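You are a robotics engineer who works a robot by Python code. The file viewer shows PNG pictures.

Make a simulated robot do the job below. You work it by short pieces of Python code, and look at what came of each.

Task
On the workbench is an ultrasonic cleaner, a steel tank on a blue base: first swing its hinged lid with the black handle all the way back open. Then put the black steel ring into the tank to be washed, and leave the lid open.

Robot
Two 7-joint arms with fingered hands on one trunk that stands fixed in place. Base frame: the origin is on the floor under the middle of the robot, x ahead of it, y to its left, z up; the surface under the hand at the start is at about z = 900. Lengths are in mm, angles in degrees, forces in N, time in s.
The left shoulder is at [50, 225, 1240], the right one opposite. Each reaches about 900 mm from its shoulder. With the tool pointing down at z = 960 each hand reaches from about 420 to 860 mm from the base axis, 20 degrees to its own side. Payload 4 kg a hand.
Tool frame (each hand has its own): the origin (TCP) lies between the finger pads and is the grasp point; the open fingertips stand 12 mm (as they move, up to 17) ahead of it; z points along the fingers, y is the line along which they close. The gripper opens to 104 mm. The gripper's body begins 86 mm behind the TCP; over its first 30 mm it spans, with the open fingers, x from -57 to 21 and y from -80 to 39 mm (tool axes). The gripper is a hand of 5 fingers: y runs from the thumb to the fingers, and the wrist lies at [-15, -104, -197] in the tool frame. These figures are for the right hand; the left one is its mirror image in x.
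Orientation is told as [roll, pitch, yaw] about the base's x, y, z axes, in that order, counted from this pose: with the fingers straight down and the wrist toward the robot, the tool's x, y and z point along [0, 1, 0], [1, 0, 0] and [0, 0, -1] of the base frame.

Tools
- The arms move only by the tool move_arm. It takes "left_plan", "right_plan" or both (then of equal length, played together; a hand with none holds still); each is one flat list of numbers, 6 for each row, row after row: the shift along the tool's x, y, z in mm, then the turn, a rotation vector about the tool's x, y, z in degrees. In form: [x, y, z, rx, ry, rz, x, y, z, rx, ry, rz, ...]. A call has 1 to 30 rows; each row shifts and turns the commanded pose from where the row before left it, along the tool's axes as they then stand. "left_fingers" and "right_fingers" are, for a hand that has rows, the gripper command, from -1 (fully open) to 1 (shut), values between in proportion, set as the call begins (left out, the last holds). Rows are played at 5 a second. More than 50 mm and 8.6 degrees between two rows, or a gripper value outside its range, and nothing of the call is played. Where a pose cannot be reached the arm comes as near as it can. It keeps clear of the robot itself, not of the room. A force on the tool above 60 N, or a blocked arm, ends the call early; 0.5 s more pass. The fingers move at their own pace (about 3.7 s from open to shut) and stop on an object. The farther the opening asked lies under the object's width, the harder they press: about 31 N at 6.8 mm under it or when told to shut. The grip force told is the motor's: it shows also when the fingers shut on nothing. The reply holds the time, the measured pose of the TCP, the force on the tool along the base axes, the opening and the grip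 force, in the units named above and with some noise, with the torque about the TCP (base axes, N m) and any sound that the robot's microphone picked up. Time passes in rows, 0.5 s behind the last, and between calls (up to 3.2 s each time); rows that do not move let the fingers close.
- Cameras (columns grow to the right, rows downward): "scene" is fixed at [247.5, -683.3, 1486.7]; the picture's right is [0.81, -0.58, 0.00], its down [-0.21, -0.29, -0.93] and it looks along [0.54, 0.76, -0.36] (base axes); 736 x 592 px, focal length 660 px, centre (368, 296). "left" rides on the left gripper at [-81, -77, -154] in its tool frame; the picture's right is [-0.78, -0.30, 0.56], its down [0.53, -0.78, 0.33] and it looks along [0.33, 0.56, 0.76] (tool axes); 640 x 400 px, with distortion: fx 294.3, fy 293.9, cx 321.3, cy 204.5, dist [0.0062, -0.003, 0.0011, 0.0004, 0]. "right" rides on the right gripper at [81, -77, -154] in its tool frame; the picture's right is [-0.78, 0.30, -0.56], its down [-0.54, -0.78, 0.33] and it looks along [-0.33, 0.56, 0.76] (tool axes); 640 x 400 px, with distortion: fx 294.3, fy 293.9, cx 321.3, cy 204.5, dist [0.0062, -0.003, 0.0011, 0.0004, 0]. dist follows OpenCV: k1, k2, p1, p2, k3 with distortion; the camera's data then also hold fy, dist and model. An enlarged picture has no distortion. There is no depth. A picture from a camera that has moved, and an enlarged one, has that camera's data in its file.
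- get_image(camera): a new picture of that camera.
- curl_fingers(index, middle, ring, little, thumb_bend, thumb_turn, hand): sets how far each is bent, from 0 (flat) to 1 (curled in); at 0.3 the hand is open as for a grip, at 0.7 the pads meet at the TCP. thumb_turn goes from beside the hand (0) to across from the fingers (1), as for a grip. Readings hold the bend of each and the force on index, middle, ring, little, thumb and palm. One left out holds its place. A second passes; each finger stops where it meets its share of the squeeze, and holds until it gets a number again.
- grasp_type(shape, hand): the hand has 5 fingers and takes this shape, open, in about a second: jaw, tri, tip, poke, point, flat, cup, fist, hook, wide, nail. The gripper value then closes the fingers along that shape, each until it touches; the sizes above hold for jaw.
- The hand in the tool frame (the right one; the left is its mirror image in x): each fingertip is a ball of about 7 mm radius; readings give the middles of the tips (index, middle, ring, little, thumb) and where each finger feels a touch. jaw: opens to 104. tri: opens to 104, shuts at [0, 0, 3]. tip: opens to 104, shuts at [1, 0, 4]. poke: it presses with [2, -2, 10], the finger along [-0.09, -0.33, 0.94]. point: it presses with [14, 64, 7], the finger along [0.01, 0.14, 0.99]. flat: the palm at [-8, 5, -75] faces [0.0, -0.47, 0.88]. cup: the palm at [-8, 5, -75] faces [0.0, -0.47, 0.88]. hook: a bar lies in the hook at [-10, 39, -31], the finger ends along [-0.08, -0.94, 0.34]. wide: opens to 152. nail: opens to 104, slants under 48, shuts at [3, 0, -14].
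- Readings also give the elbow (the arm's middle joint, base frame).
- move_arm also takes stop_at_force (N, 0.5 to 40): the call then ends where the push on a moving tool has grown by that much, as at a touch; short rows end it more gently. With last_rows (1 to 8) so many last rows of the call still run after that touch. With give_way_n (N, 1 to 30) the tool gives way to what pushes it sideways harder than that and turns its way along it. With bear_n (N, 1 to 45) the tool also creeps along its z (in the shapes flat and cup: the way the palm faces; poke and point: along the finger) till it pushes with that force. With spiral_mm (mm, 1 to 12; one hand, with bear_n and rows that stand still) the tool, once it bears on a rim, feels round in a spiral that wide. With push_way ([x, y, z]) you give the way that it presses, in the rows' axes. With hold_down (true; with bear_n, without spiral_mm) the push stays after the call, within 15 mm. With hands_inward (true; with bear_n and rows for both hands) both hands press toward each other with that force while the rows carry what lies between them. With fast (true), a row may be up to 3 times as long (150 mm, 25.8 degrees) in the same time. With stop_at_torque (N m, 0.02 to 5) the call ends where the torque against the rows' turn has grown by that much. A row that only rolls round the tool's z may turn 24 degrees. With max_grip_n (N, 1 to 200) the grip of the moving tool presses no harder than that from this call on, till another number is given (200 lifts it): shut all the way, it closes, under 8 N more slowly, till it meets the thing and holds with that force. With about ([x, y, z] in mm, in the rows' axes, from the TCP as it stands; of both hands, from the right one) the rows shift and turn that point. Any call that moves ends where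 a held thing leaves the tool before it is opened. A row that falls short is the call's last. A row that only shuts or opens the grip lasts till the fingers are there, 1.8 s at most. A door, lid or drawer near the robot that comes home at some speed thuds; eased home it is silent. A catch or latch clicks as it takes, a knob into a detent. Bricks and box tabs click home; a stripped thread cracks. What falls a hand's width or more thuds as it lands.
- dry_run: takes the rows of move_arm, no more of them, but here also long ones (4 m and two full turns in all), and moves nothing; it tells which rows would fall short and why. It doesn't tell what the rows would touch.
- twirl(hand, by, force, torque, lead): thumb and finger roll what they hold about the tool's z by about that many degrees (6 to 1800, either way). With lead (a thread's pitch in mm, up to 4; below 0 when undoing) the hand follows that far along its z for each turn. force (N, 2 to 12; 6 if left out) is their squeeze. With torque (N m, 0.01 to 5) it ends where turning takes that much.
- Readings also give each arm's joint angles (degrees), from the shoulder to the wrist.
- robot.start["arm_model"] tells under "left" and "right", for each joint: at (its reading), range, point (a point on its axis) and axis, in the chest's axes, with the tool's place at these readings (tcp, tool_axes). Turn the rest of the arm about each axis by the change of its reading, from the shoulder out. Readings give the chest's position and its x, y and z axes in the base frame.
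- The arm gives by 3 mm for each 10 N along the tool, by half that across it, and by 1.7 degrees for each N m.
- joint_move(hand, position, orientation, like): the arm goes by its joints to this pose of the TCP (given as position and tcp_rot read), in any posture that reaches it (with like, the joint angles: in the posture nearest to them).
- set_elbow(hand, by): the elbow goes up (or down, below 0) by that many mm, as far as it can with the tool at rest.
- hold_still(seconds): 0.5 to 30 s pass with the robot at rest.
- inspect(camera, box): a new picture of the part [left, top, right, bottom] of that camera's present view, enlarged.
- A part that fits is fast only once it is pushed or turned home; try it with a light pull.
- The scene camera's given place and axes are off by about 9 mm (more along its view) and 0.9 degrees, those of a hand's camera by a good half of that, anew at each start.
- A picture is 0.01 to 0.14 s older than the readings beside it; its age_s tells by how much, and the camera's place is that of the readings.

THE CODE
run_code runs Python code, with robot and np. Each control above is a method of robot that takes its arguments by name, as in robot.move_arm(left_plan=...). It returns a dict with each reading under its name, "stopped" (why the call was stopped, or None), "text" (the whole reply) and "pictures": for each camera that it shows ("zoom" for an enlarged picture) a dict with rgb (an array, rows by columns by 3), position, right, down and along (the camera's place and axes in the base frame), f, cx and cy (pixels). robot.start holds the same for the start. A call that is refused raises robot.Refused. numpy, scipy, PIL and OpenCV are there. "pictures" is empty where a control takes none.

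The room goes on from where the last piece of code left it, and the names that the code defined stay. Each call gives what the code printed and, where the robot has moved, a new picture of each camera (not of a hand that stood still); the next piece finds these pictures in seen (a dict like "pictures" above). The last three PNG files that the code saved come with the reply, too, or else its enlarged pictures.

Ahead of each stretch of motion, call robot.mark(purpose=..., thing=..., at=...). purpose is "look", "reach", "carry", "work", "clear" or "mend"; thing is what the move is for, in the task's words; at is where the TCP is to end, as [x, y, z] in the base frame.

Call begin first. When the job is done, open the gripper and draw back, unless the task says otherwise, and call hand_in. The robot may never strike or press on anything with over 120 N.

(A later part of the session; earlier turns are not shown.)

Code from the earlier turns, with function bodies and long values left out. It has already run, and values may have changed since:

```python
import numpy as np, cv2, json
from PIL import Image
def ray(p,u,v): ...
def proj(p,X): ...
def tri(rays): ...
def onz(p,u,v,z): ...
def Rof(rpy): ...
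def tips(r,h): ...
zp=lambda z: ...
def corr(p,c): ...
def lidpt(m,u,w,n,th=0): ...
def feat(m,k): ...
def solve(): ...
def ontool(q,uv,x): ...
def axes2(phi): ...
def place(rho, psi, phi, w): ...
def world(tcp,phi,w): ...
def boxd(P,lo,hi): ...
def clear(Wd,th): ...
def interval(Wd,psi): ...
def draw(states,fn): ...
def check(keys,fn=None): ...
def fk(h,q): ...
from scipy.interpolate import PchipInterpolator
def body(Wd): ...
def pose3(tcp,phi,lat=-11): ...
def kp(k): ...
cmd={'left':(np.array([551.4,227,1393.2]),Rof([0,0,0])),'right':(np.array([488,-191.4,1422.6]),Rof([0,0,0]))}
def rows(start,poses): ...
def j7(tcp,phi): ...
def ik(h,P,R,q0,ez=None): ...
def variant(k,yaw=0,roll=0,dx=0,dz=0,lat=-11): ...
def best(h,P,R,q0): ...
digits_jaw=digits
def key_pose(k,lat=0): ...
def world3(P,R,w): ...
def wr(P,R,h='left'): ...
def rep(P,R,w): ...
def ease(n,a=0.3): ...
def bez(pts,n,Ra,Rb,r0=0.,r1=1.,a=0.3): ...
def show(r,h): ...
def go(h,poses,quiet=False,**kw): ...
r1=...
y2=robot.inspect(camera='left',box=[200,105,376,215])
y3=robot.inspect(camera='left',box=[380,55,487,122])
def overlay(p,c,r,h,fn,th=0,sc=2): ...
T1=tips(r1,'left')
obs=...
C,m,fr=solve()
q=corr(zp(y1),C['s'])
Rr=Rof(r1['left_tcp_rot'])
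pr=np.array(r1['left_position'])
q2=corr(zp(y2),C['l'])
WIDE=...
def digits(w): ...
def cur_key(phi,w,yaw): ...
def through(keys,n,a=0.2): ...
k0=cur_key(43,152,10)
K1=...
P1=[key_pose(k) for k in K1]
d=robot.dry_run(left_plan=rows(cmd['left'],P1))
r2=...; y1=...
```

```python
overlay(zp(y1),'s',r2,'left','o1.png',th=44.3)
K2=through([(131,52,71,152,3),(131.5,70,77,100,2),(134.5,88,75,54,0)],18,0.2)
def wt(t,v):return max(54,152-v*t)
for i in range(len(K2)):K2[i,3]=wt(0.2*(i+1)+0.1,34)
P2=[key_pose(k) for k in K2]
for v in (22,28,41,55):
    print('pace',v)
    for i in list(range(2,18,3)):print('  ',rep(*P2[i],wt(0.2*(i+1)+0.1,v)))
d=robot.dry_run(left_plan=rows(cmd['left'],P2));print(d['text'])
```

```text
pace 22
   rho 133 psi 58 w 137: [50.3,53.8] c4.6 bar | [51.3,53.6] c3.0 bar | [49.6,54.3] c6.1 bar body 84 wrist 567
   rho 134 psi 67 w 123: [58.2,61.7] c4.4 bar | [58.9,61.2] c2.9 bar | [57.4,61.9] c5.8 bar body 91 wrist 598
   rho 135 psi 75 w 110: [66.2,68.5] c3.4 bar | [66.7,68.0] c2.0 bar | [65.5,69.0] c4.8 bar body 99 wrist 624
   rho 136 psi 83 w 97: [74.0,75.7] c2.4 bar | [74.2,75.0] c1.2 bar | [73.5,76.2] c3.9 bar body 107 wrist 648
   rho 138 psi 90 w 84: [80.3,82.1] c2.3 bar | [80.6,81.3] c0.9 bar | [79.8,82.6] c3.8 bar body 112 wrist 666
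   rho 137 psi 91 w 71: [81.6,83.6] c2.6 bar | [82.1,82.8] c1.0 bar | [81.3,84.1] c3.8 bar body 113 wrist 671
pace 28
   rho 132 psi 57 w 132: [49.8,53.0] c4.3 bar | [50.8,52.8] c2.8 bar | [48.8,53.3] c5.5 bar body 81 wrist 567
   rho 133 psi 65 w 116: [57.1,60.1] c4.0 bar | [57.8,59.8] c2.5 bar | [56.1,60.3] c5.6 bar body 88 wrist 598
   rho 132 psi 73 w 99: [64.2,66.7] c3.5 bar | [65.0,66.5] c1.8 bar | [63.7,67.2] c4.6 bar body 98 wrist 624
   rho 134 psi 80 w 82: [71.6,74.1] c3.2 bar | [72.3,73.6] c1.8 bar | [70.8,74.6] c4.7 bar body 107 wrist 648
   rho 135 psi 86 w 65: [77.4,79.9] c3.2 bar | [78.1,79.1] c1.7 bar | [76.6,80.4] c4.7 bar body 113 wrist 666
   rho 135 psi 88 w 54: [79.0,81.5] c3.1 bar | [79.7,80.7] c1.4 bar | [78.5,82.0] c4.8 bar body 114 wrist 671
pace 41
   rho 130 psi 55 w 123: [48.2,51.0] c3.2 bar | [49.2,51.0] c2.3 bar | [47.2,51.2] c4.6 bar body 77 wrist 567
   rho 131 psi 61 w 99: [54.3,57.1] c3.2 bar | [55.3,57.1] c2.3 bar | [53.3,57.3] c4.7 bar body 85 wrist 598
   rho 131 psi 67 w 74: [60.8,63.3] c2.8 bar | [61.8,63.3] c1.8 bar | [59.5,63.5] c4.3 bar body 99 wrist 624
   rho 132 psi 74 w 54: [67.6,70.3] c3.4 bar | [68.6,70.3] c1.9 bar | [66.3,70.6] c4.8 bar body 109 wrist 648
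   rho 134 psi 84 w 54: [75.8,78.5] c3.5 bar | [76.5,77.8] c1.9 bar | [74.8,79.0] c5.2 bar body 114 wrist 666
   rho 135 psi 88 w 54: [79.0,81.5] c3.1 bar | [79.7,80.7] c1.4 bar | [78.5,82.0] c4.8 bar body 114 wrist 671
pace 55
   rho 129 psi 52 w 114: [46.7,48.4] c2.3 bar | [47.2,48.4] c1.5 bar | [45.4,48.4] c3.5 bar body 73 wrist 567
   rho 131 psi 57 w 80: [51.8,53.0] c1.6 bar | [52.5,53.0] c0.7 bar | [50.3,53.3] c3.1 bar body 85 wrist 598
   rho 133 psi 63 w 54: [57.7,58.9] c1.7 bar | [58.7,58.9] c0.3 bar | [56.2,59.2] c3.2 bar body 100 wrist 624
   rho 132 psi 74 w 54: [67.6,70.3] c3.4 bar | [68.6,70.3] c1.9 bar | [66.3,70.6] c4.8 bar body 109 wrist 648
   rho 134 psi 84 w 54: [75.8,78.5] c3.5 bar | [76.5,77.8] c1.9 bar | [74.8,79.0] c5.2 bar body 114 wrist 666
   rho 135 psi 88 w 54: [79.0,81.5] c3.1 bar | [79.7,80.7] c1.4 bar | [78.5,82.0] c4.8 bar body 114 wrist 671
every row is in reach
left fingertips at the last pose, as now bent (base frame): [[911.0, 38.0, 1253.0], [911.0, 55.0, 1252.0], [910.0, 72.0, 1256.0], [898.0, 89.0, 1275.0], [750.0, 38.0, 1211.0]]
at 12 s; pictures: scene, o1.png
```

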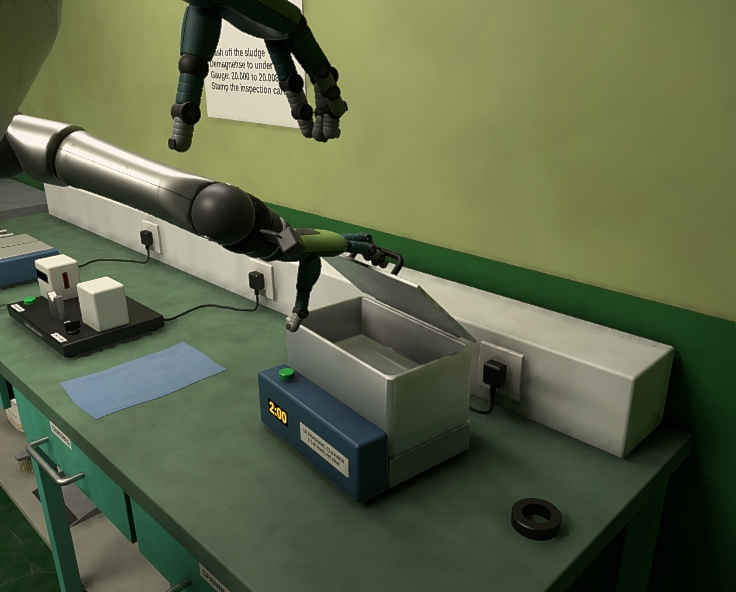

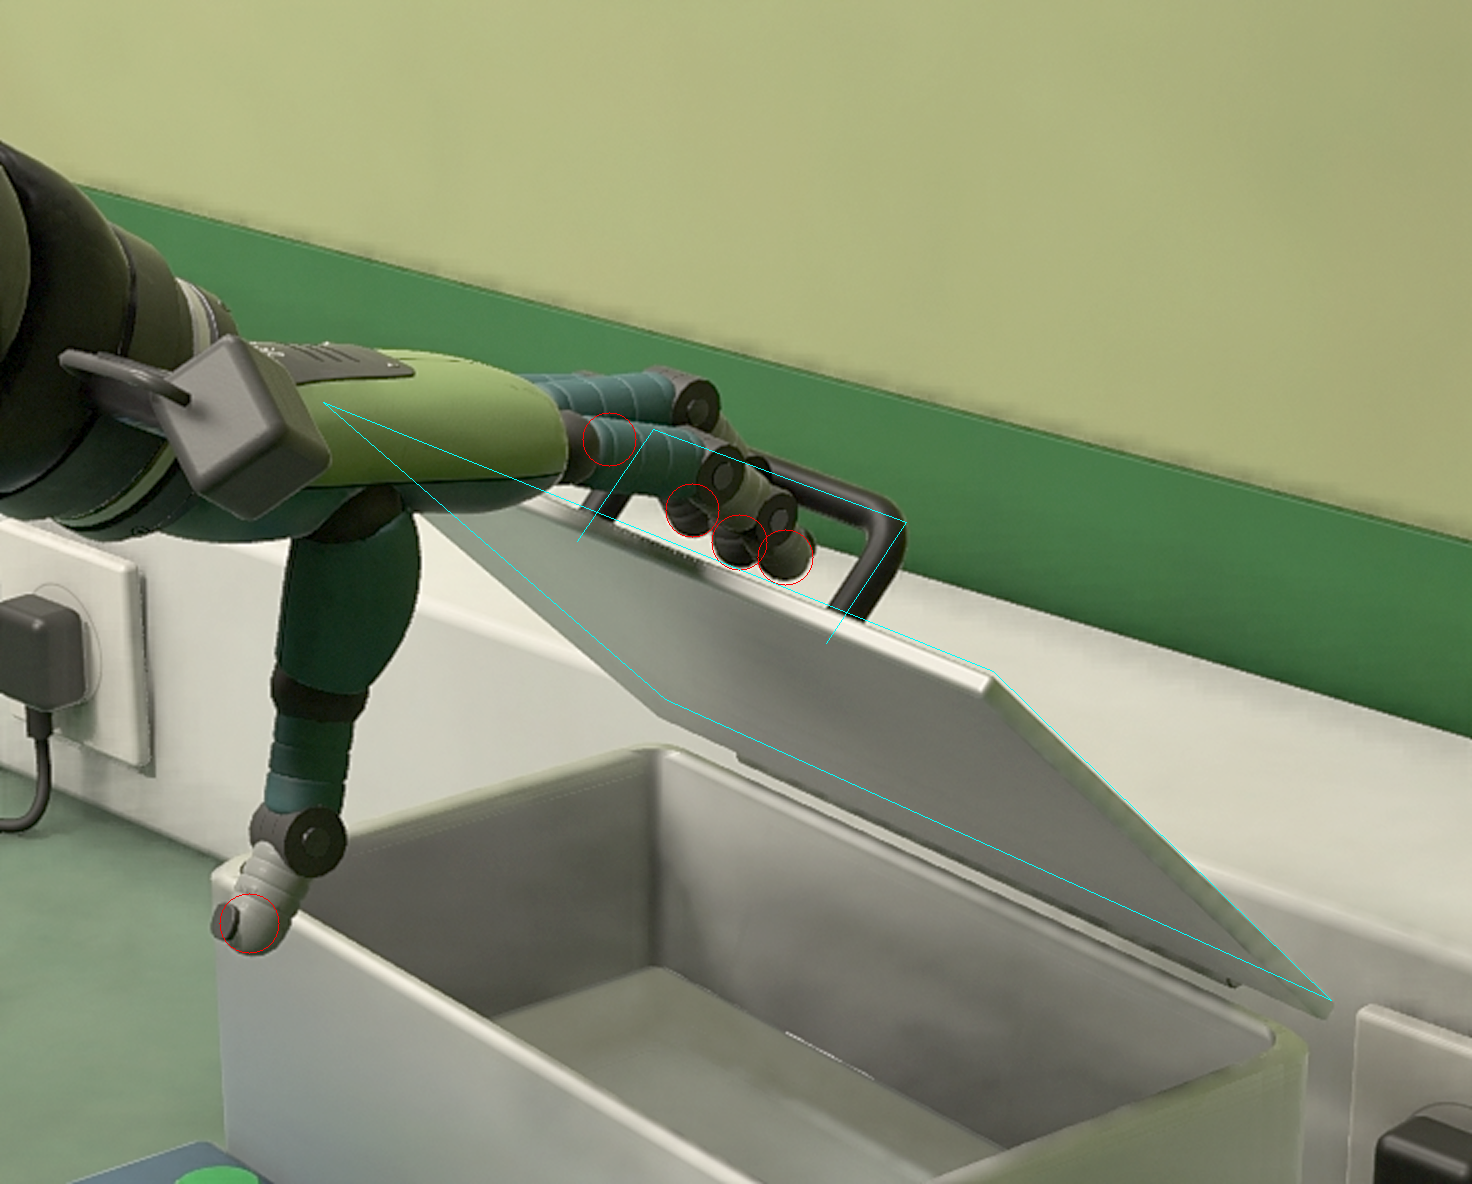

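```python
robot.mark(purpose='work',thing='hinged lid with the black handle',at=[float(x) for x in P2[-1][0]])
r3=go('left',P2,left_fingers=0.29)
print({k:v[-1,:2] for k,v in digits(54).items()})
y1=robot.inspect(camera='scene',box=[340,170,540,331])
overlay(zp(y1),'s',r3,'left','o1.png',th=79)
```

```text
stopped: None
clock: 16.0
left_position: [834.5, 41.7, 1218.9]
left_tcp_rot: [0.0, -15.0, 1.9]
left_ft_force: [-1.0, 0.6, -0.1]
left_ft_torque: [0.01, -0.01, 0.02]
left_width: 54.3
left_finger_force: 0.1
left_shape: wide
left_bend: [0.49, 0.49, 0.49, 0.49, 0.48, 1.0]
left_finger forces: [0.0, 0.8, 0.1, 0.0, 0.0, 0.1]
left_fingertips: [[-5.8, 33.5, 3.6], [11.0, 33.4, 3.2], [27.9, 34.5, -0.5], [43.4, 35.7, -12.5], [-0.2, -35.2, 2.8]]
left_touch: [-, [11.3, 43.7, 4.0], -, -, -]
left_joint angles: [105.2, -2.5, -101.1, 26.4, -102.3, 54.6, -141.8]
left_elbow: [387.5, 192.9, 1327.0]
left joints allow a turn about the tool's z of: [20.0, -10.0]
aim [ 834.5   41.4 1218.1] [  0.  -15.    2.1]
{'i': array([33.7,  7.4]), 'm': array([34. ,  8.4]), 'r': array([34.7,  4.4]), 'l': array([ 34.4, -10.9]), 't': array([-34.7,   5.5]), 'p': array([ -55., -125.])}
at 16 s; pictures: scene, left, o1.png
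```

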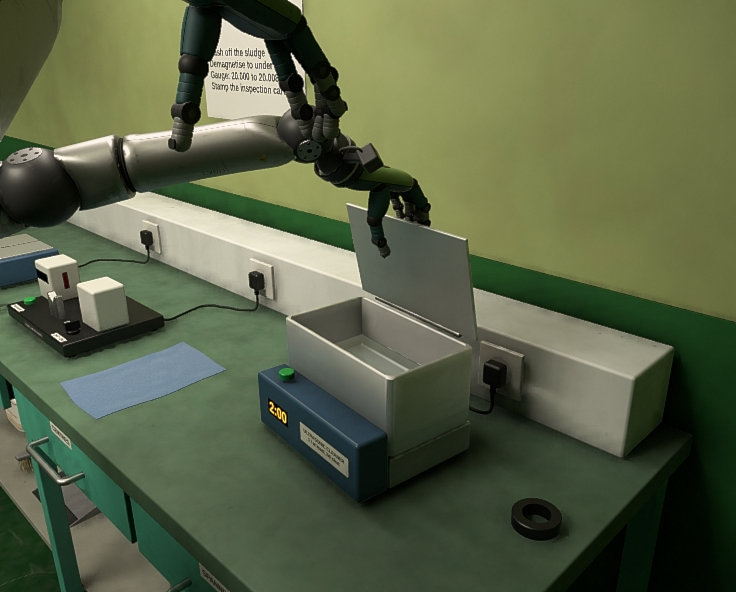

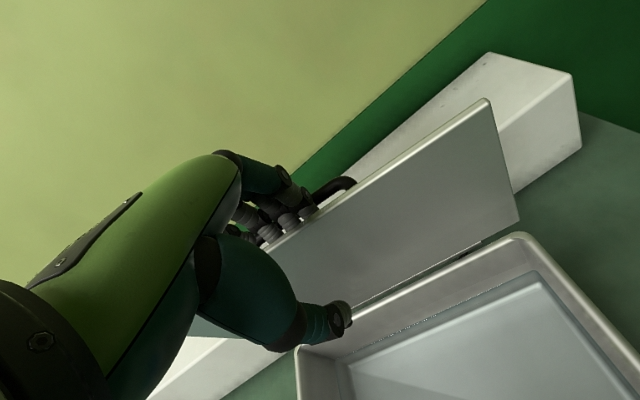

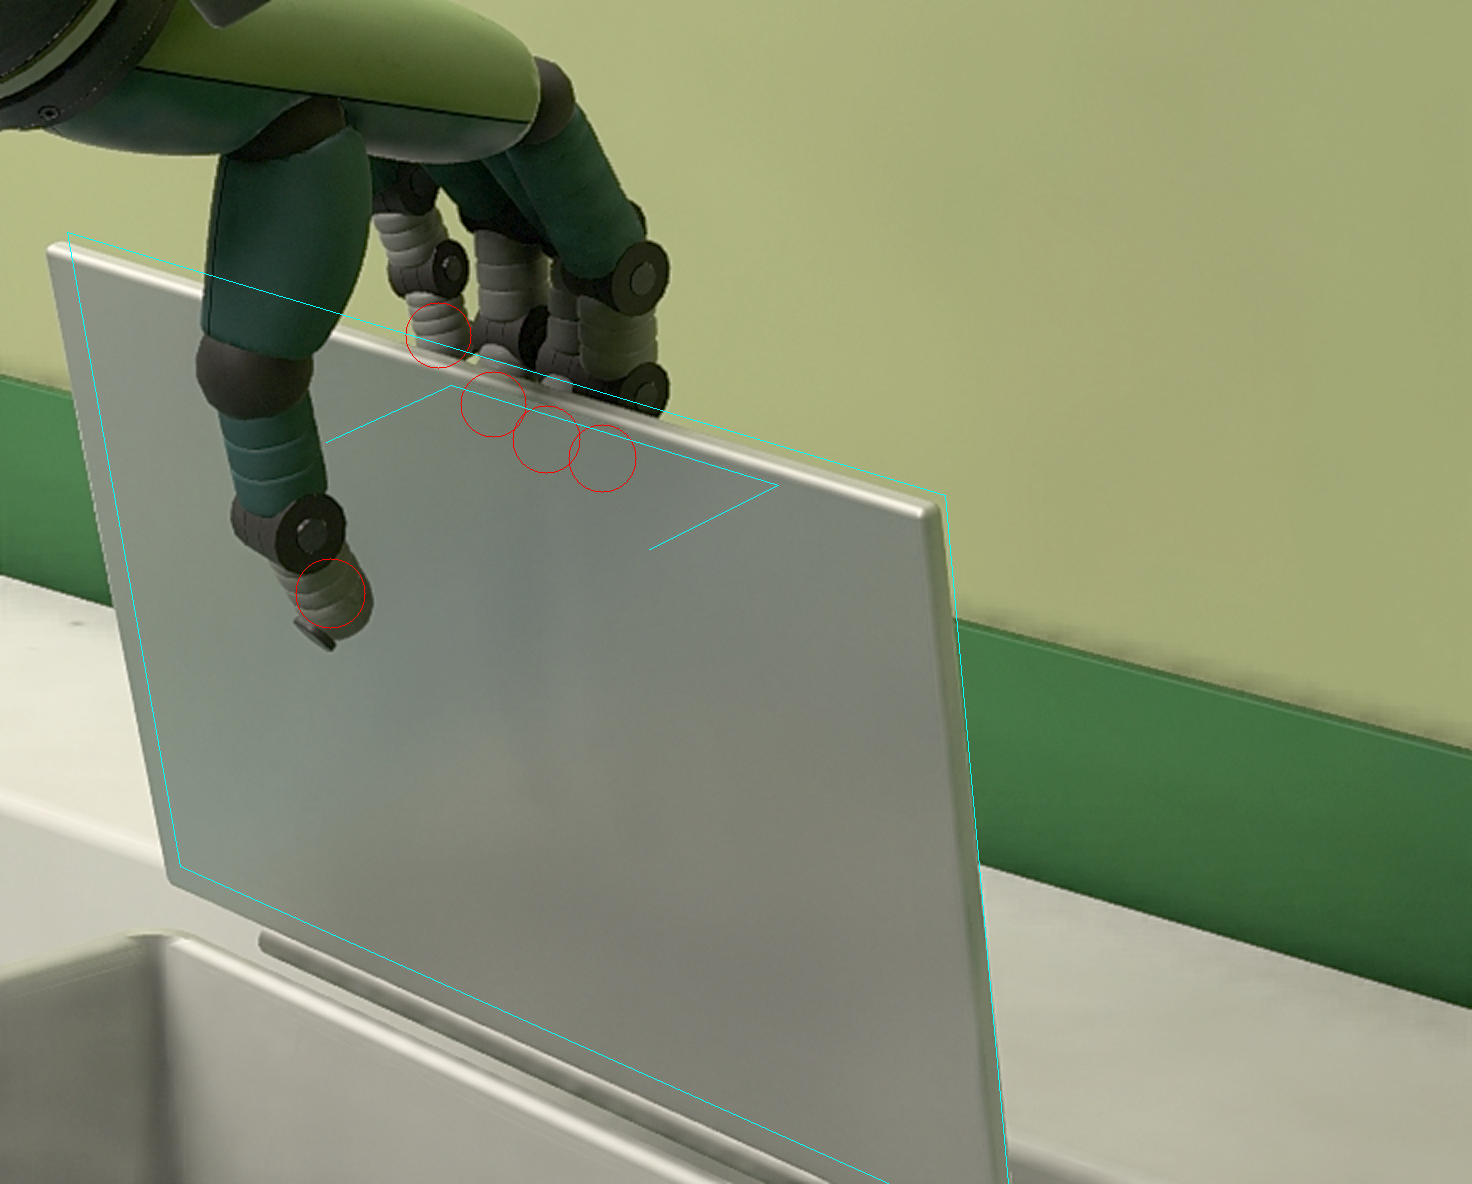

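```python
q=corr(zp(y1),C['s']);Rr=Rof(r3['left_tcp_rot']);pr=np.array(r3['left_position'])
J={n:ontool(q,np.array(uv)/2,x)[1:] for n,uv,x in [('ip',(644,278),-15.5),('id',(648,392),-13.5),('ld',(451,268),36.5),('lp',(420,183),36.5),('rd',(538,333),20.5),('ti',(313,537),-10),('tm',(255,375),-3),('tt',(336,602),0)]}
print(J)
H={'i':[(31.5,-77),J['ip'],J['id'],(33.5,3.6)],'m':[(33,-75.5),(54,-37),(44,-11),(35,3.6)],'r':[(33,-77),(44,-41),J['rd'],(34.5,-.5)],'l':[(22.5,-80),J['lp'],J['ld'],(35.7,-12.5)],'t':[(-33,-95),J['tm'],J['ti'],(-35.2,2.8)]}
digits_w=digits
def digits(w):
    a=digits_w(w)
    if abs(w-54)<.5:
        t=np.linspace(0,3,37)
        for k,p in H.items():
            p=np.array(p);a[k][:,:2]=np.c_[np.interp(t,range(4),p[:,0]),np.interp(t,range(4),p[:,1])]
    return a
k0=cur_key(75,54,0);print(k0)
K3=[k0,(138,94,70,54,-1),(139,100,64,54,-2),(143,104,60,54,-3),(149,108,55,54,-4),(156,112,50,54,-5),(161,116,43,54,-6),(163,119,35,54,-6)]
for k in K3:print(k,rep(*key_pose(k),54))
d=robot.dry_run(left_plan=rows(cmd['left'],[key_pose(k) for k in K3[1:]]));print(d['text'])
st=[]
for k in K3:
    tcp=place(*k[:4]);iv=interval(world(tcp,k[2],54),k[1]);st.append((tcp,k[2],54,iv[1] or k[1]-8))
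draw(st,'plan.png')
```

```text
{'ip': array([ 44.7, -33.7]), 'id': array([42.2, -9.1]), 'ld': array([ 37.3, -28.6]), 'lp': array([ 33.8, -49.2]), 'rd': array([ 43.9, -14.2]), 'ti': array([-42.8, -15.8]), 'tm': array([-43. , -49.1]), 'tt': array([-34. ,   5.6])}
(np.float64(139.42420794541778), np.float64(87.95457867649147), 75, 54, 0)
(np.float64(139.42420794541778), np.float64(87.95457867649147), 75, 54, 0) rho 139 psi 88 w 54: [78.2,83.7] c7.0 bar | [78.7,83.5] c6.3 bar | [77.5,84.0] c7.9 bar body 117 wrist 671
(138, 94, 70, 54, -1) rho 138 psi 94 w 54: [84.0,87.8] c5.0 bar | [84.3,87.0] c3.4 bar | [83.8,88.3] c6.1 bar body 109 wrist 668
(139, 100, 64, 54, -2) rho 139 psi 100 w 54: [90.0,91.5] c1.9 bar | [90.0,90.3] c0.5 bar | [89.8,92.5] c3.7 bar body 102 wrist 664
(143, 104, 60, 54, -3) rho 143 psi 104 w 54: [93.8,95.0] c1.6 bar | JAM -0.7 | [92.8,96.0] c4.0 bar body 99 wrist 663
(149, 108, 55, 54, -4) rho 149 psi 108 w 54: [95.8,99.0] c3.1 bar | [97.2,97.2] c0.1 bar | [90.0,100.5] c6.1 thumb body 97 wrist 664
(156, 112, 50, 54, -5) rho 156 psi 112 w 54: [98.5,104.0] c5.2 thumb | [97.8,102.2] c3.0 thumb | [99.0,105.8] c6.4 thumb body 96 wrist 667
(161, 116, 43, 54, -6) rho 161 psi 116 w 54: JAM -0.8 | JAM -2.4 | [109.8,111.0] c1.2 thumb body 93 wrist 670
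(163, 119, 35, 54, -6) rho 163 psi 119 w 54: JAM -2.8 | JAM -3.0 | JAM -2.4 body 86 wrist 676
every row is in reach
left fingertips at the last pose, as now bent (base frame): [[951.0, 39.0, 1226.0], [953.0, 56.0, 1226.0], [950.0, 73.0, 1228.0], [943.0, 89.0, 1236.0], [912.0, 48.0, 1170.0]]
at 16 s; pictures: scene, plan.png
```

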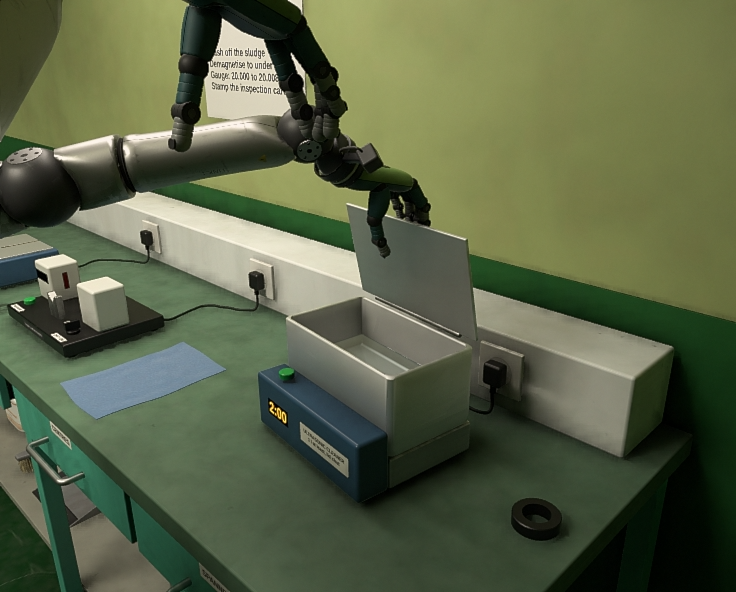

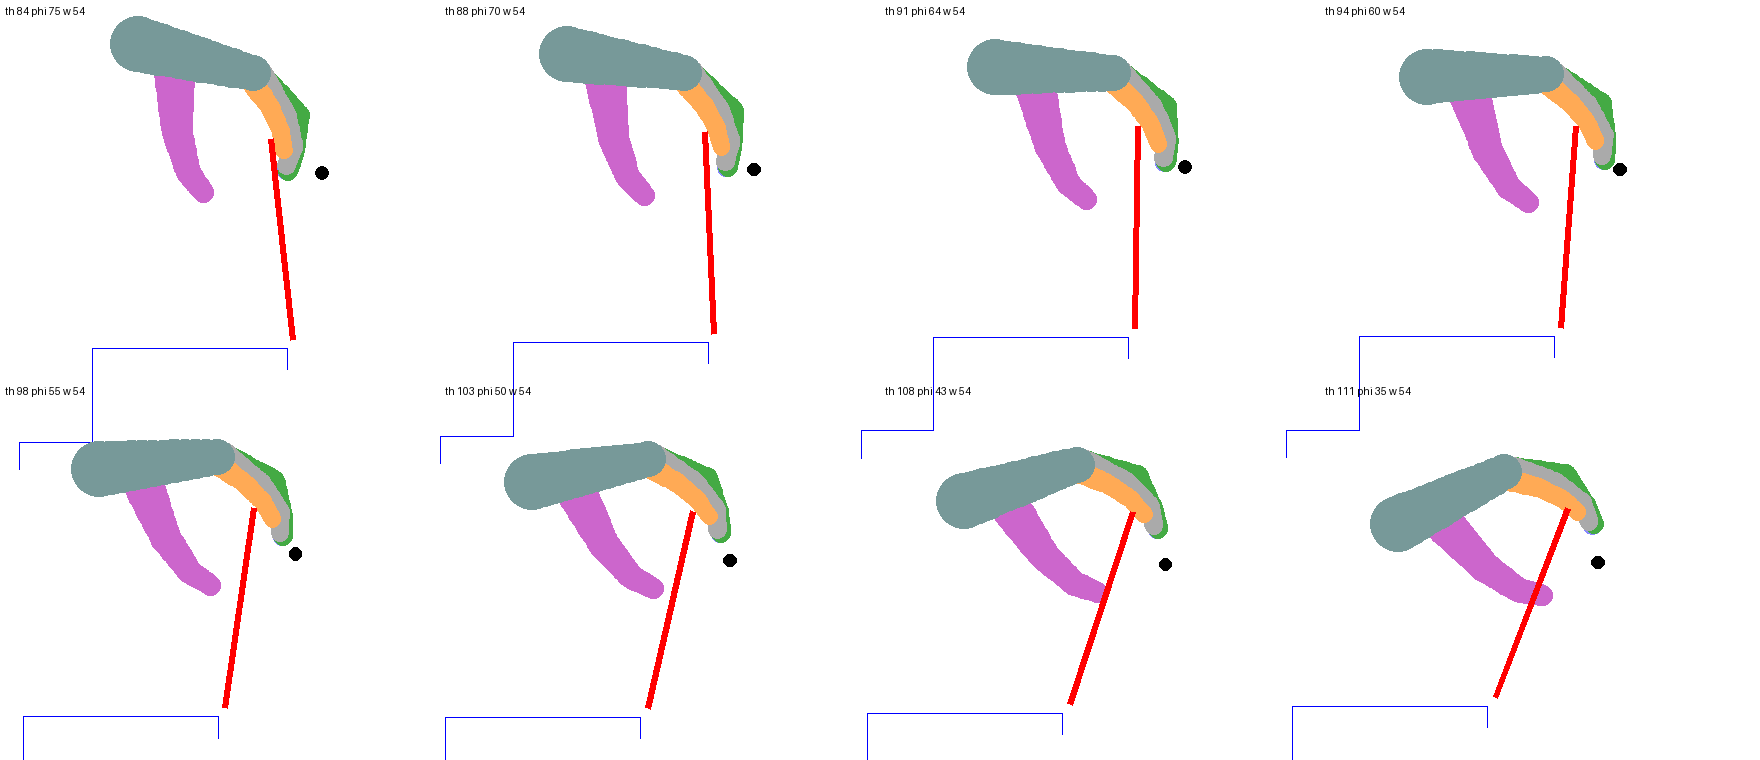

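```python
K3=through([k0,(138.5,94,72,54,-1),(140,100,67.5,54,-2),(144,104,63.5,54,-3),(150,108,58.5,54,-4),(157,112,52.5,54,-5)],18,0.25)
P3=[key_pose(k) for k in K3]
for p in P3[1::2]:print(rep(*p,54))
d=robot.dry_run(left_plan=rows(cmd['left'],P3));print(d['text'])
if d['text'].startswith('every row'):
    robot.mark(purpose='work',thing='hinged lid with the black handle',at=[float(x) for x in P3[-1][0]])
    r4=go('left',P3,stop_at_force=5)
    y1=robot.inspect(camera='scene',box=[350,170,570,347])
    overlay(zp(y1),'s',r4,'left','o1.png',th=[95,100,105])
```

```text
rho 139 psi 89 w 54: [79.5,84.8] c7.1 bar | [80.0,84.3] c5.9 bar | [79.0,85.0] c7.8 bar body 116 wrist 672
rho 139 psi 92 w 54: [82.4,87.1] c6.1 bar | [82.9,86.4] c4.6 bar | [82.1,87.4] c6.9 bar body 114 wrist 673
rho 139 psi 96 w 54: [86.0,89.7] c4.9 bar | [86.2,88.7] c3.4 bar | [85.7,90.2] c5.9 bar body 111 wrist 674
rho 140 psi 100 w 54: [89.5,92.3] c3.4 bar | [89.5,91.3] c2.1 bar | [89.0,93.0] c4.9 bar body 107 wrist 674
rho 143 psi 103 w 54: [92.6,95.1] c3.1 bar | [92.8,93.8] c1.2 bar | [91.6,95.8] c4.9 bar body 105 wrist 673
rho 147 psi 106 w 54: [94.6,97.9] c3.8 bar | [95.6,96.6] c1.2 bar | [92.6,98.9] c6.1 bar body 103 wrist 672
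rho 151 psi 109 w 54: [95.0,101.0] c5.2 bar | [97.5,99.7] c2.4 bar | [90.5,102.2] c8.2 thumb body 101 wrist 671
rho 155 psi 111 w 54: [95.1,103.8] c7.3 thumb | [97.3,102.1] c3.8 bar | [95.6,105.3] c9.5 thumb body 99 wrist 671
rho 157 psi 112 w 54: [97.2,105.0] c7.3 thumb | [96.7,103.2] c4.8 thumb | [97.7,106.7] c8.4 thumb body 99 wrist 671
every row is in reach
left fingertips at the last pose, as now bent (base frame): [[931.0, 39.0, 1228.0], [932.0, 56.0, 1228.0], [931.0, 72.0, 1232.0], [926.0, 88.0, 1242.0], [876.0, 48.0, 1187.0]]
stopped: None
clock: 20.1
left_position: [901.3, 45.8, 1210.8]
left_tcp_rot: [-0.1, -37.2, -2.9]
left_ft_force: [-0.2, -0.5, 0.3]
left_ft_torque: [-0.01, 0.05, -0.07]
left_width: 54.6
left_finger_force: 0.1
left_shape: wide
left_bend: [0.49, 0.49, 0.49, 0.49, 0.48, 1.0]
left_finger forces: [0.0, 0.0, 0.0, 0.0, 0.8, 0.0]
left_fingertips: [[-5.8, 33.5, 3.6], [11.0, 33.4, 3.2], [27.9, 34.5, -0.5], [43.4, 35.7, -12.5], [-0.5, -36.4, 2.7]]
left_touch: [-, -, -, -, [-0.1, -31.1, 7.6]]
left_joint angles: [99.0, -1.0, -104.7, 26.1, -124.7, 28.8, -125.1]
left_elbow: [395.9, 198.3, 1288.8]
left joints allow a turn about the tool's z of: [10.0, -20.0]
aim [ 902.1   46.5 1211.5] [  0.  -37.5  -2.9]
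at 20 s; pictures: scene, left, o1.png
```

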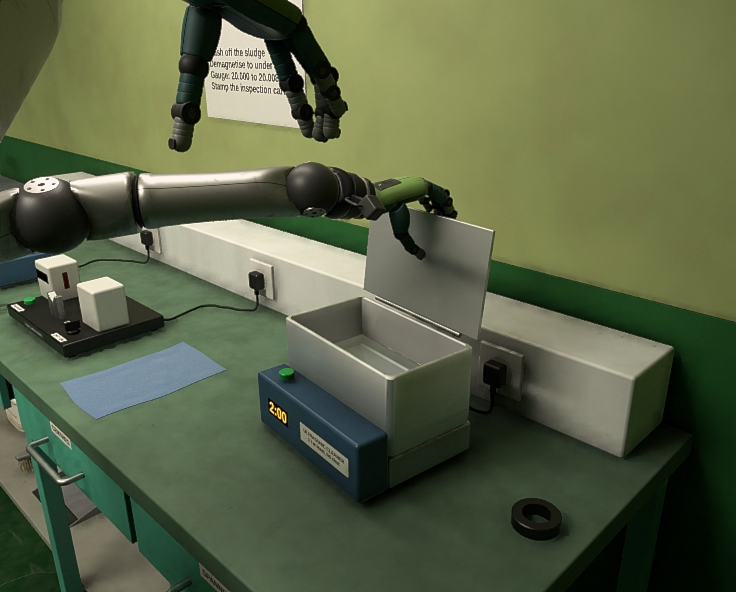

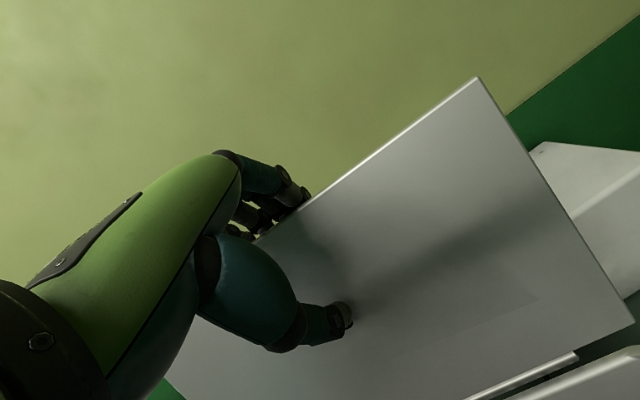

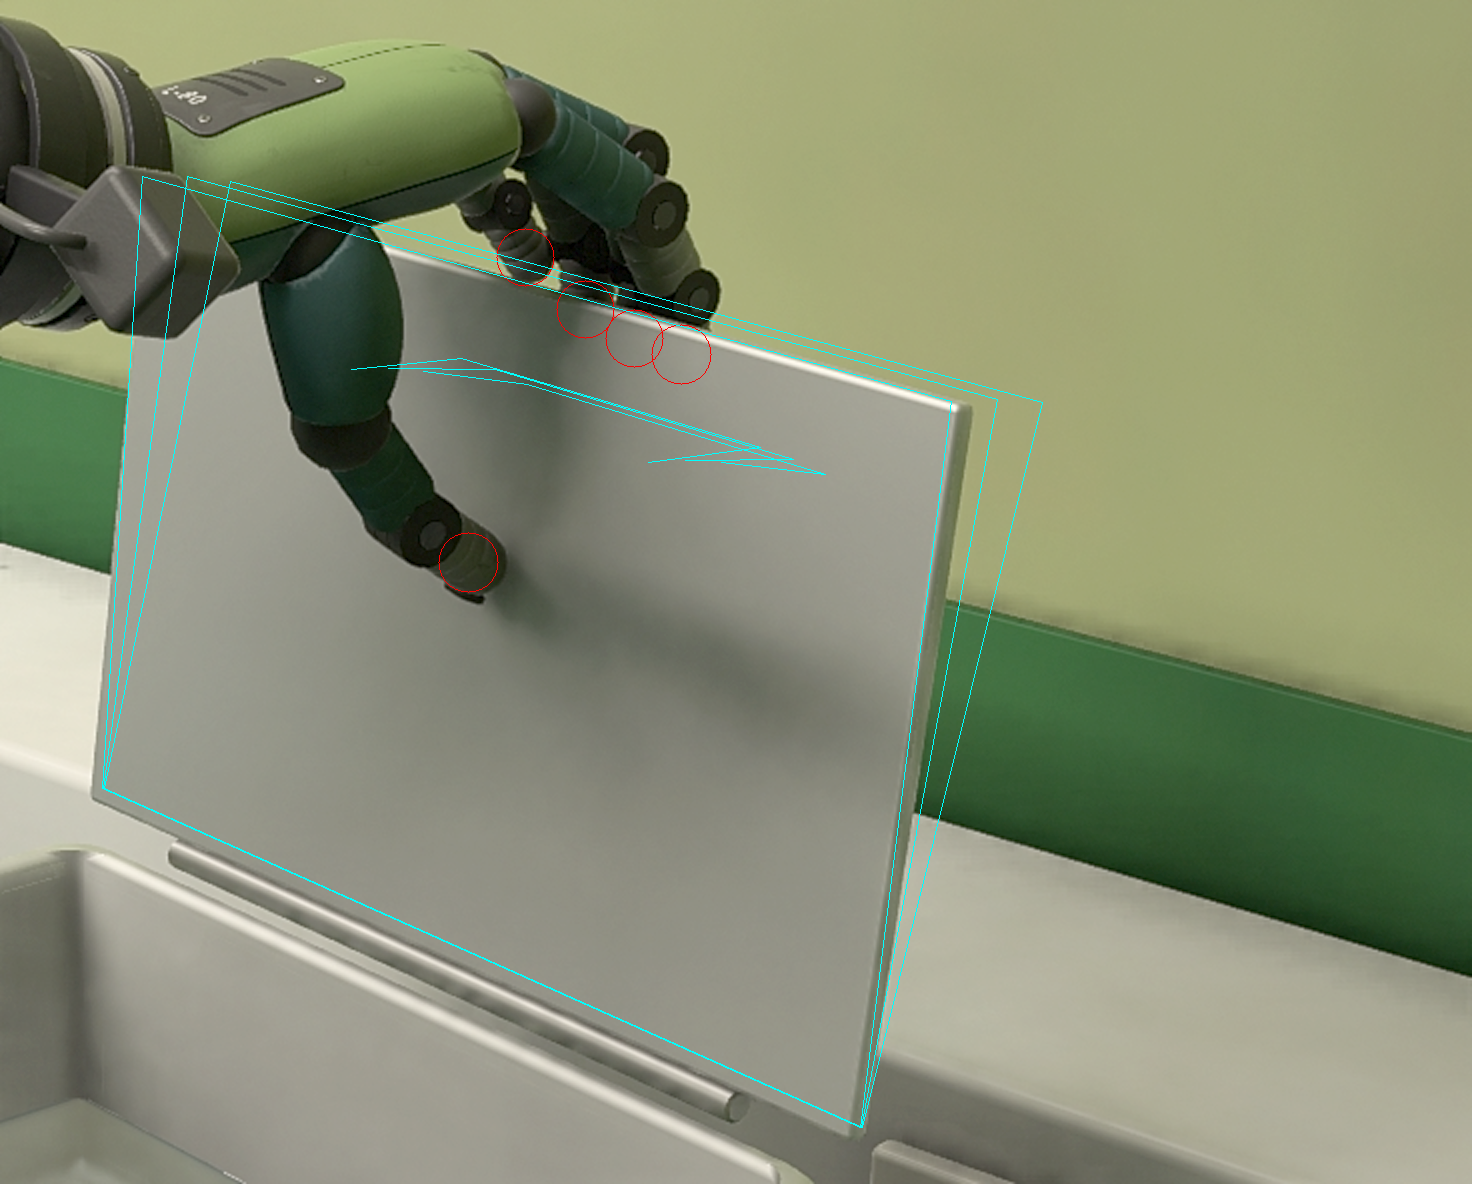

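```python
k0=cur_key(52.5,54,-5)
KK=[k0,(165,115,46.5,54,-6),(171,117.5,40,54,-7),(175,119.5,32,54,-8),(178,120,24,54,-8)]
for k in KK:print(k,rep(*key_pose(k),54),world3(*key_pose(k),54)['t'][-1])
d=robot.dry_run(left_plan=rows(cmd['left'],[key_pose(k) for k in KK[1:]]));print(d['text'])
```

```text
(np.float64(157.00000000000009), np.float64(111.99999999999999), 52.5, 54, -5) rho 157 psi 112 w 54: [97.2,105.0] c7.3 thumb | [96.7,103.2] c4.8 thumb | [97.7,106.7] c8.4 thumb body 99 wrist 671 [  1.9 103.5   8. ]
(165, 115, 46.5, 54, -6) rho 165 psi 115 w 54: [106.0,110.2] c4.0 thumb | [105.5,108.5] c2.4 thumb | [106.2,111.2] c5.3 thumb body 99 wrist 673 [ 17.4 101.8   8. ]
(171, 117.5, 40, 54, -7) rho 171 psi 117 w 54: JAM -0.2 | JAM -1.5 | [118.2,125.2] c3.0 fing body 100 wrist 676 [32.2 98.4  8. ]
(175, 119.5, 32, 54, -8) rho 175 psi 119 w 54: JAM -1.2 | JAM -1.3 | JAM -1.0 body 96 wrist 682 [47.2 93.2  8. ]
(178, 120, 24, 54, -8) rho 178 psi 120 w 54: JAM -9.7 | JAM -9.7 | JAM -9.5 body 94 wrist 690 [58.5 90.3  8. ]
left hand would fall short: row 4 (row 4: joint 3, 4, 5 at its end (1 is at the shoulder); short by 7.0 mm and 8.0 degrees; no clear posture reaches the last pose from here)
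left fingertips at the last pose, as now bent (base frame): [[961.0, 40.0, 1237.0], [963.0, 57.0, 1237.0], [961.0, 73.0, 1239.0], [952.0, 90.0, 1245.0], [932.0, 49.0, 1173.0]]
at 20 s; pictures: scene
```

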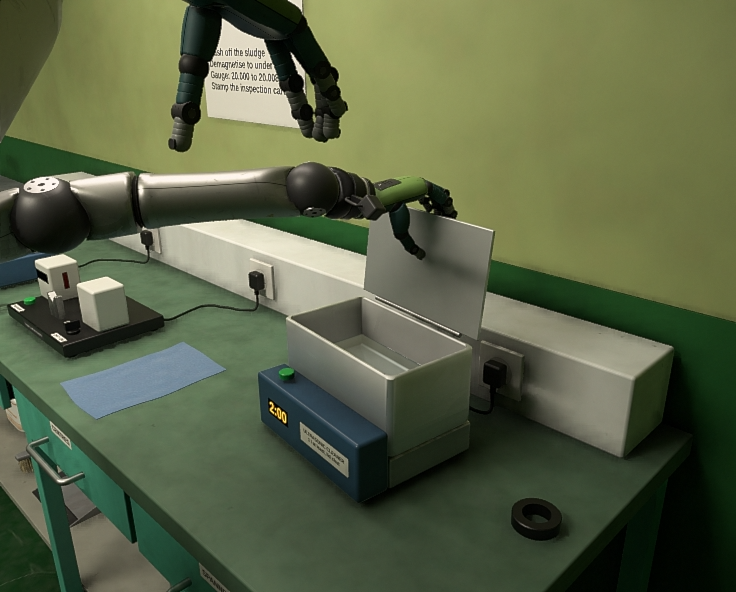

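```python
K4=through([k0,(167,114.6,46.5,54,-6),(176,117,39.5,54,-7)],20,0.15)
P4=[key_pose(k) for k in K4]
print([ (round(world3(*p,54)['t'][-1,0]),round(wr(*p))) for p in P4])
d=robot.dry_run(left_plan=rows(cmd['left'],P4));print(d['text'])
if d['text'].startswith('every row'):
    robot.mark(purpose='work',thing='hinged lid with the black handle',at=[float(x) for x in P4[-1][0]])
    r5=go('left',P4,stop_at_force=3)
    y1=robot.inspect(camera='scene',box=[350,170,570,347])
    overlay(zp(y1),'s',r5,'left','o1.png',th=[100,105,110,115])
```

```text
[(2, 671), (3, 671), (5, 671), (7, 671), (8, 672), (10, 672), (11, 672), (13, 672), (15, 672), (17, 673), (18, 673), (20, 673), (22, 674), (24, 674), (26, 675), (28, 675), (30, 676), (32, 676), (33, 677), (34, 677)]
every row is in reach
left fingertips at the last pose, as now bent (base frame): [[952.0, 40.0, 1240.0], [953.0, 57.0, 1240.0], [952.0, 73.0, 1242.0], [945.0, 90.0, 1251.0], [907.0, 50.0, 1186.0]]
stopped: stopped in row 7 (left hand): the force on the tool changed by as much as was asked; the commanded pose now lies on the row's line, as far along as the tool got
clock: 22.0
left_position: [907.2, 45.9, 1213.7]
left_tcp_rot: [0.0, -39.9, -3.4]
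left_ft_force: [-2.6, -0.3, 0.1]
left_ft_torque: [-0.03, 0.09, -0.02]
left_width: 54.4
left_finger_force: 0.3
left_shape: wide
left_bend: [0.49, 0.49, 0.49, 0.49, 0.49, 1.0]
left_finger forces: [0.0, 0.0, 0.1, 0.1, 2.6, 0.0]
left_fingertips: [[-5.8, 33.5, 3.6], [11.0, 33.4, 3.2], [27.9, 34.5, -0.5], [43.4, 35.7, -12.5], [-0.5, -36.4, 2.7]]
left_touch: [-, -, -, -, [1.1, -32.5, 8.4]]
left_joint angles: [98.6, -0.9, -106.1, 26.1, -129.2, 26.3, -119.9]
left_elbow: [399.9, 197.4, 1284.9]
left joints allow a turn about the tool's z of: [10.0, -20.0]
stopped in row 7 (left hand): the force on the tool changed by as much as was asked; the commanded pose now lies on the row's line, as far along as the tool got
aim [ 927.7   47.9 1216.4] [ -0.  -50.5  -4.9]
at 22 s; pictures: scene, left, o1.png
```

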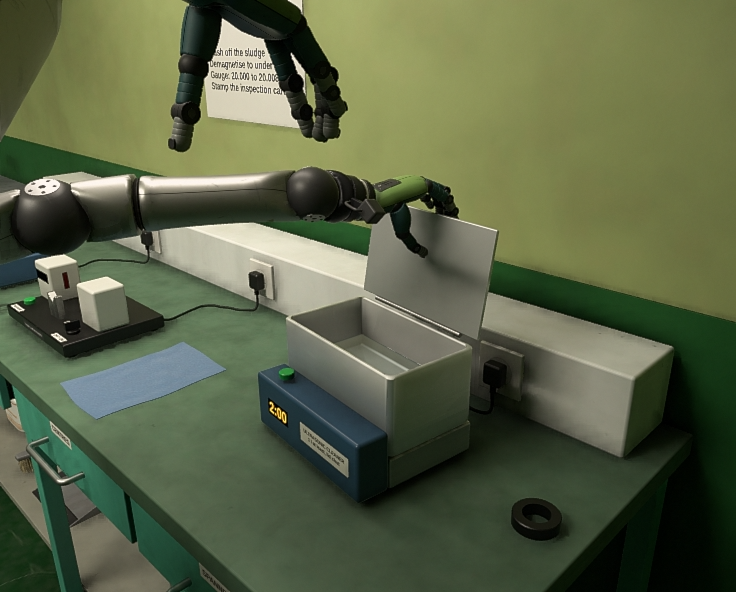

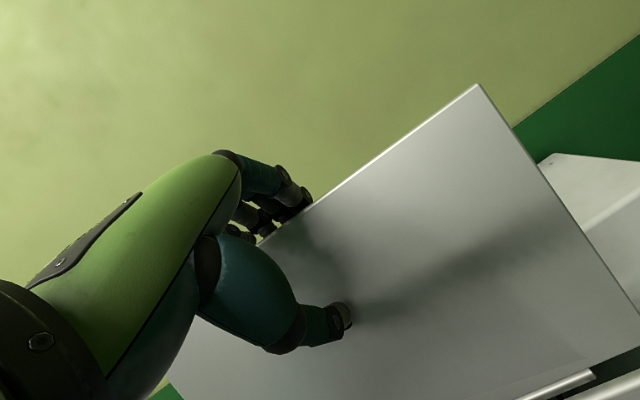

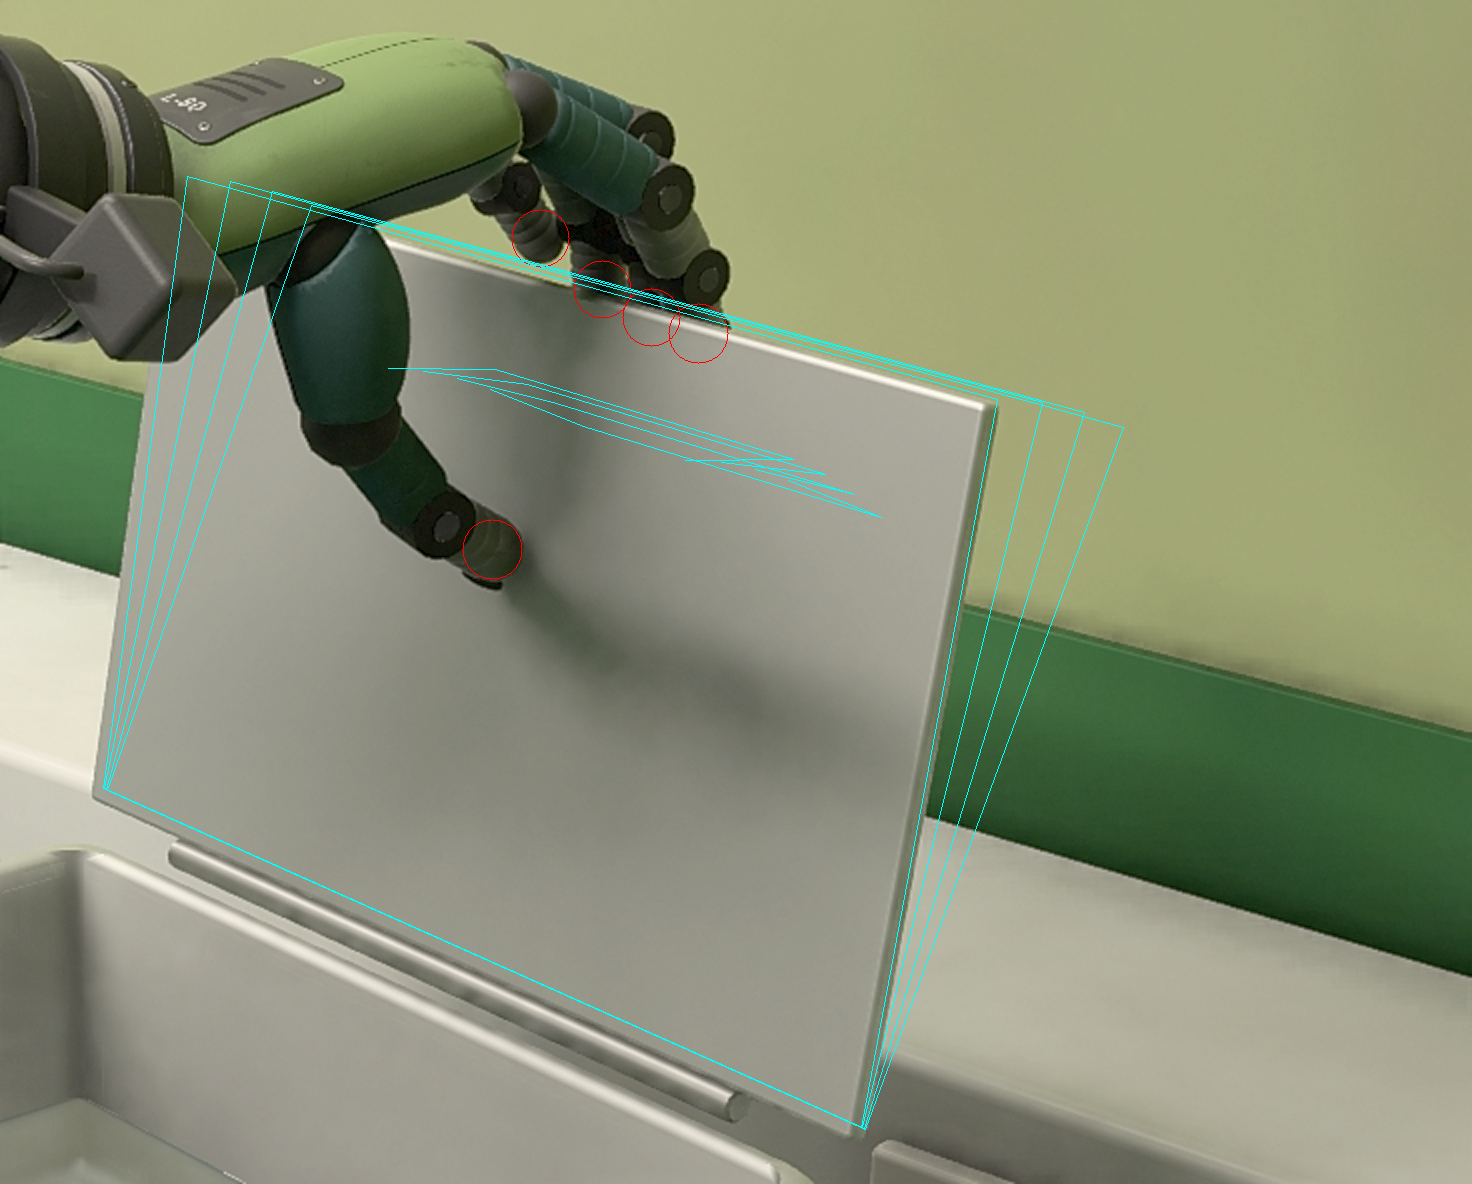

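```python
import os
print({k:list(r['pictures']) for k,r in dict(r2=r2,r3=r3,r5=r5).items()});print(sorted(os.listdir('.')))
p0,Ra=cmd['left'];park=(np.array([700,300,1320.]),Rof([0,-10,-15]))
PL=bez([p0,p0+[-8,0,90],p0+[-30,10,105],park[0]],15,Ra,park[1],0.25,1.0)
for p in PL:print(p[0],np.round(clear(world3(*p,54),100),1),round(wr(*p)))
a=np.array(rows(cmd['left'],PL)).reshape(-1,6);print(np.linalg.norm(a[:,:3],axis=1).max(),np.linalg.norm(a[:,3:],axis=1).max())
d=robot.dry_run(left_plan=rows(cmd['left'],PL));print(d['text'])
```

```text
{'r2': [], 'r3': [], 'r5': []}
['.link', '.mark', '.new', '.shown', 'now.json', 'o1.png', 'o2.png', 'o3.png', 'pics', 'plan.png', 'printed.txt', 'tips_a.png', 'tips_b.png', 'tips_c.png', 'w1.png', 'w2.png']
[ 906.6   45.9 1220.5] [17.3 18.1  1.1] 672
[ 904.4   46.4 1237.6] [34.4 22.2  6.1] 671
[ 898.6   49.6 1262.2] [59.3 33.3 16. ] 669
[ 884.9   61.8 1286.4] [85.2 51.6 33.8] 657
[ 865.5   83.2 1300.9] [103.8  64.8  56.7] 638
[ 845.3  107.5 1308.5] [116.8  74.4  78.5] 621
[ 825.2  132.6 1312.9] [127.6  83.1  99.6] 610
[ 805.3  158.2 1315.6] [137.7  92.2 120.4] 603
[ 785.6  184.  1317.3] [148.1 102.3 140.7] 601
[ 766.1  210.  1318.5] [159.2 113.8 160.5] 602
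[ 746.8  236.1 1319.2] [171.4 126.6 179.7] 604
[ 728.6  260.8 1319.6] [184.  139.8 197.2] 604
[ 713.7  281.2 1319.9] [194.9 151.2 211.3] 600
[ 703.8  294.8 1320. ] [202.5 159.2 220.5] 596
[ 700.  300. 1320.] [205.6 162.4 224. ] 594
32.509717786204284 5.296956520253175
every row is in reach
left fingertips at the last pose, as now bent (base frame): [[731.0, 286.0, 1319.0], [735.0, 303.0, 1319.0], [739.0, 318.0, 1323.0], [743.0, 334.0, 1335.0], [666.0, 310.0, 1307.0]]
at 22 s; pictures: scene
```

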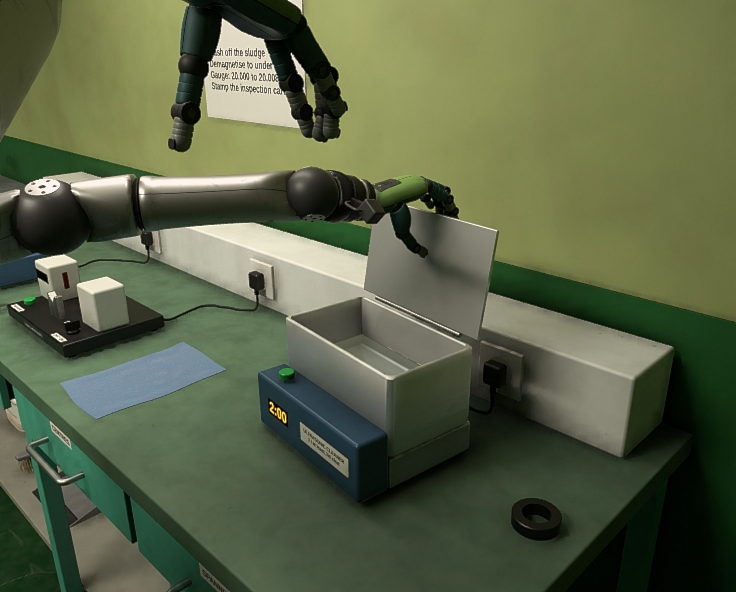

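```python
park=(np.array([730,300,1315.]),Rof([0,-3,-20]))
PL=bez([p0,p0+[-8,0,90],p0+[-30,10,103],park[0]],15,Ra,park[1],0.2,1.0)
print([round(wr(*p)) for p in PL])
d=robot.dry_run(left_plan=rows(cmd['left'],PL));print(d['text'])
if d['text'].startswith('every row'):
    robot.mark(purpose='clear',thing='hinged lid with the black handle',at=[float(x) for x in park[0]])
    r6=go('left',PL,left_fingers=-0.4)
    t1=robot.inspect(camera='scene',box=[270,180,530,389])
    t2=robot.inspect(camera='right',box=[10,0,280,169])
```

```text
[672, 671, 669, 660, 645, 634, 629, 630, 635, 643, 650, 654, 653, 650, 649]
left hand would fall short: row 11, 12, 13 (row 11: joint 7 at its end (1 is at the shoulder); short by 29.0 mm and 5.0 degrees; another posture of the arm reaches the last pose)
left fingertips at the last pose, as now bent (base frame): [[759.0, 284.0, 1310.0], [765.0, 300.0, 1310.0], [771.0, 315.0, 1314.0], [777.0, 329.0, 1326.0], [696.0, 313.0, 1306.0]]
at 22 s; pictures: scene
```

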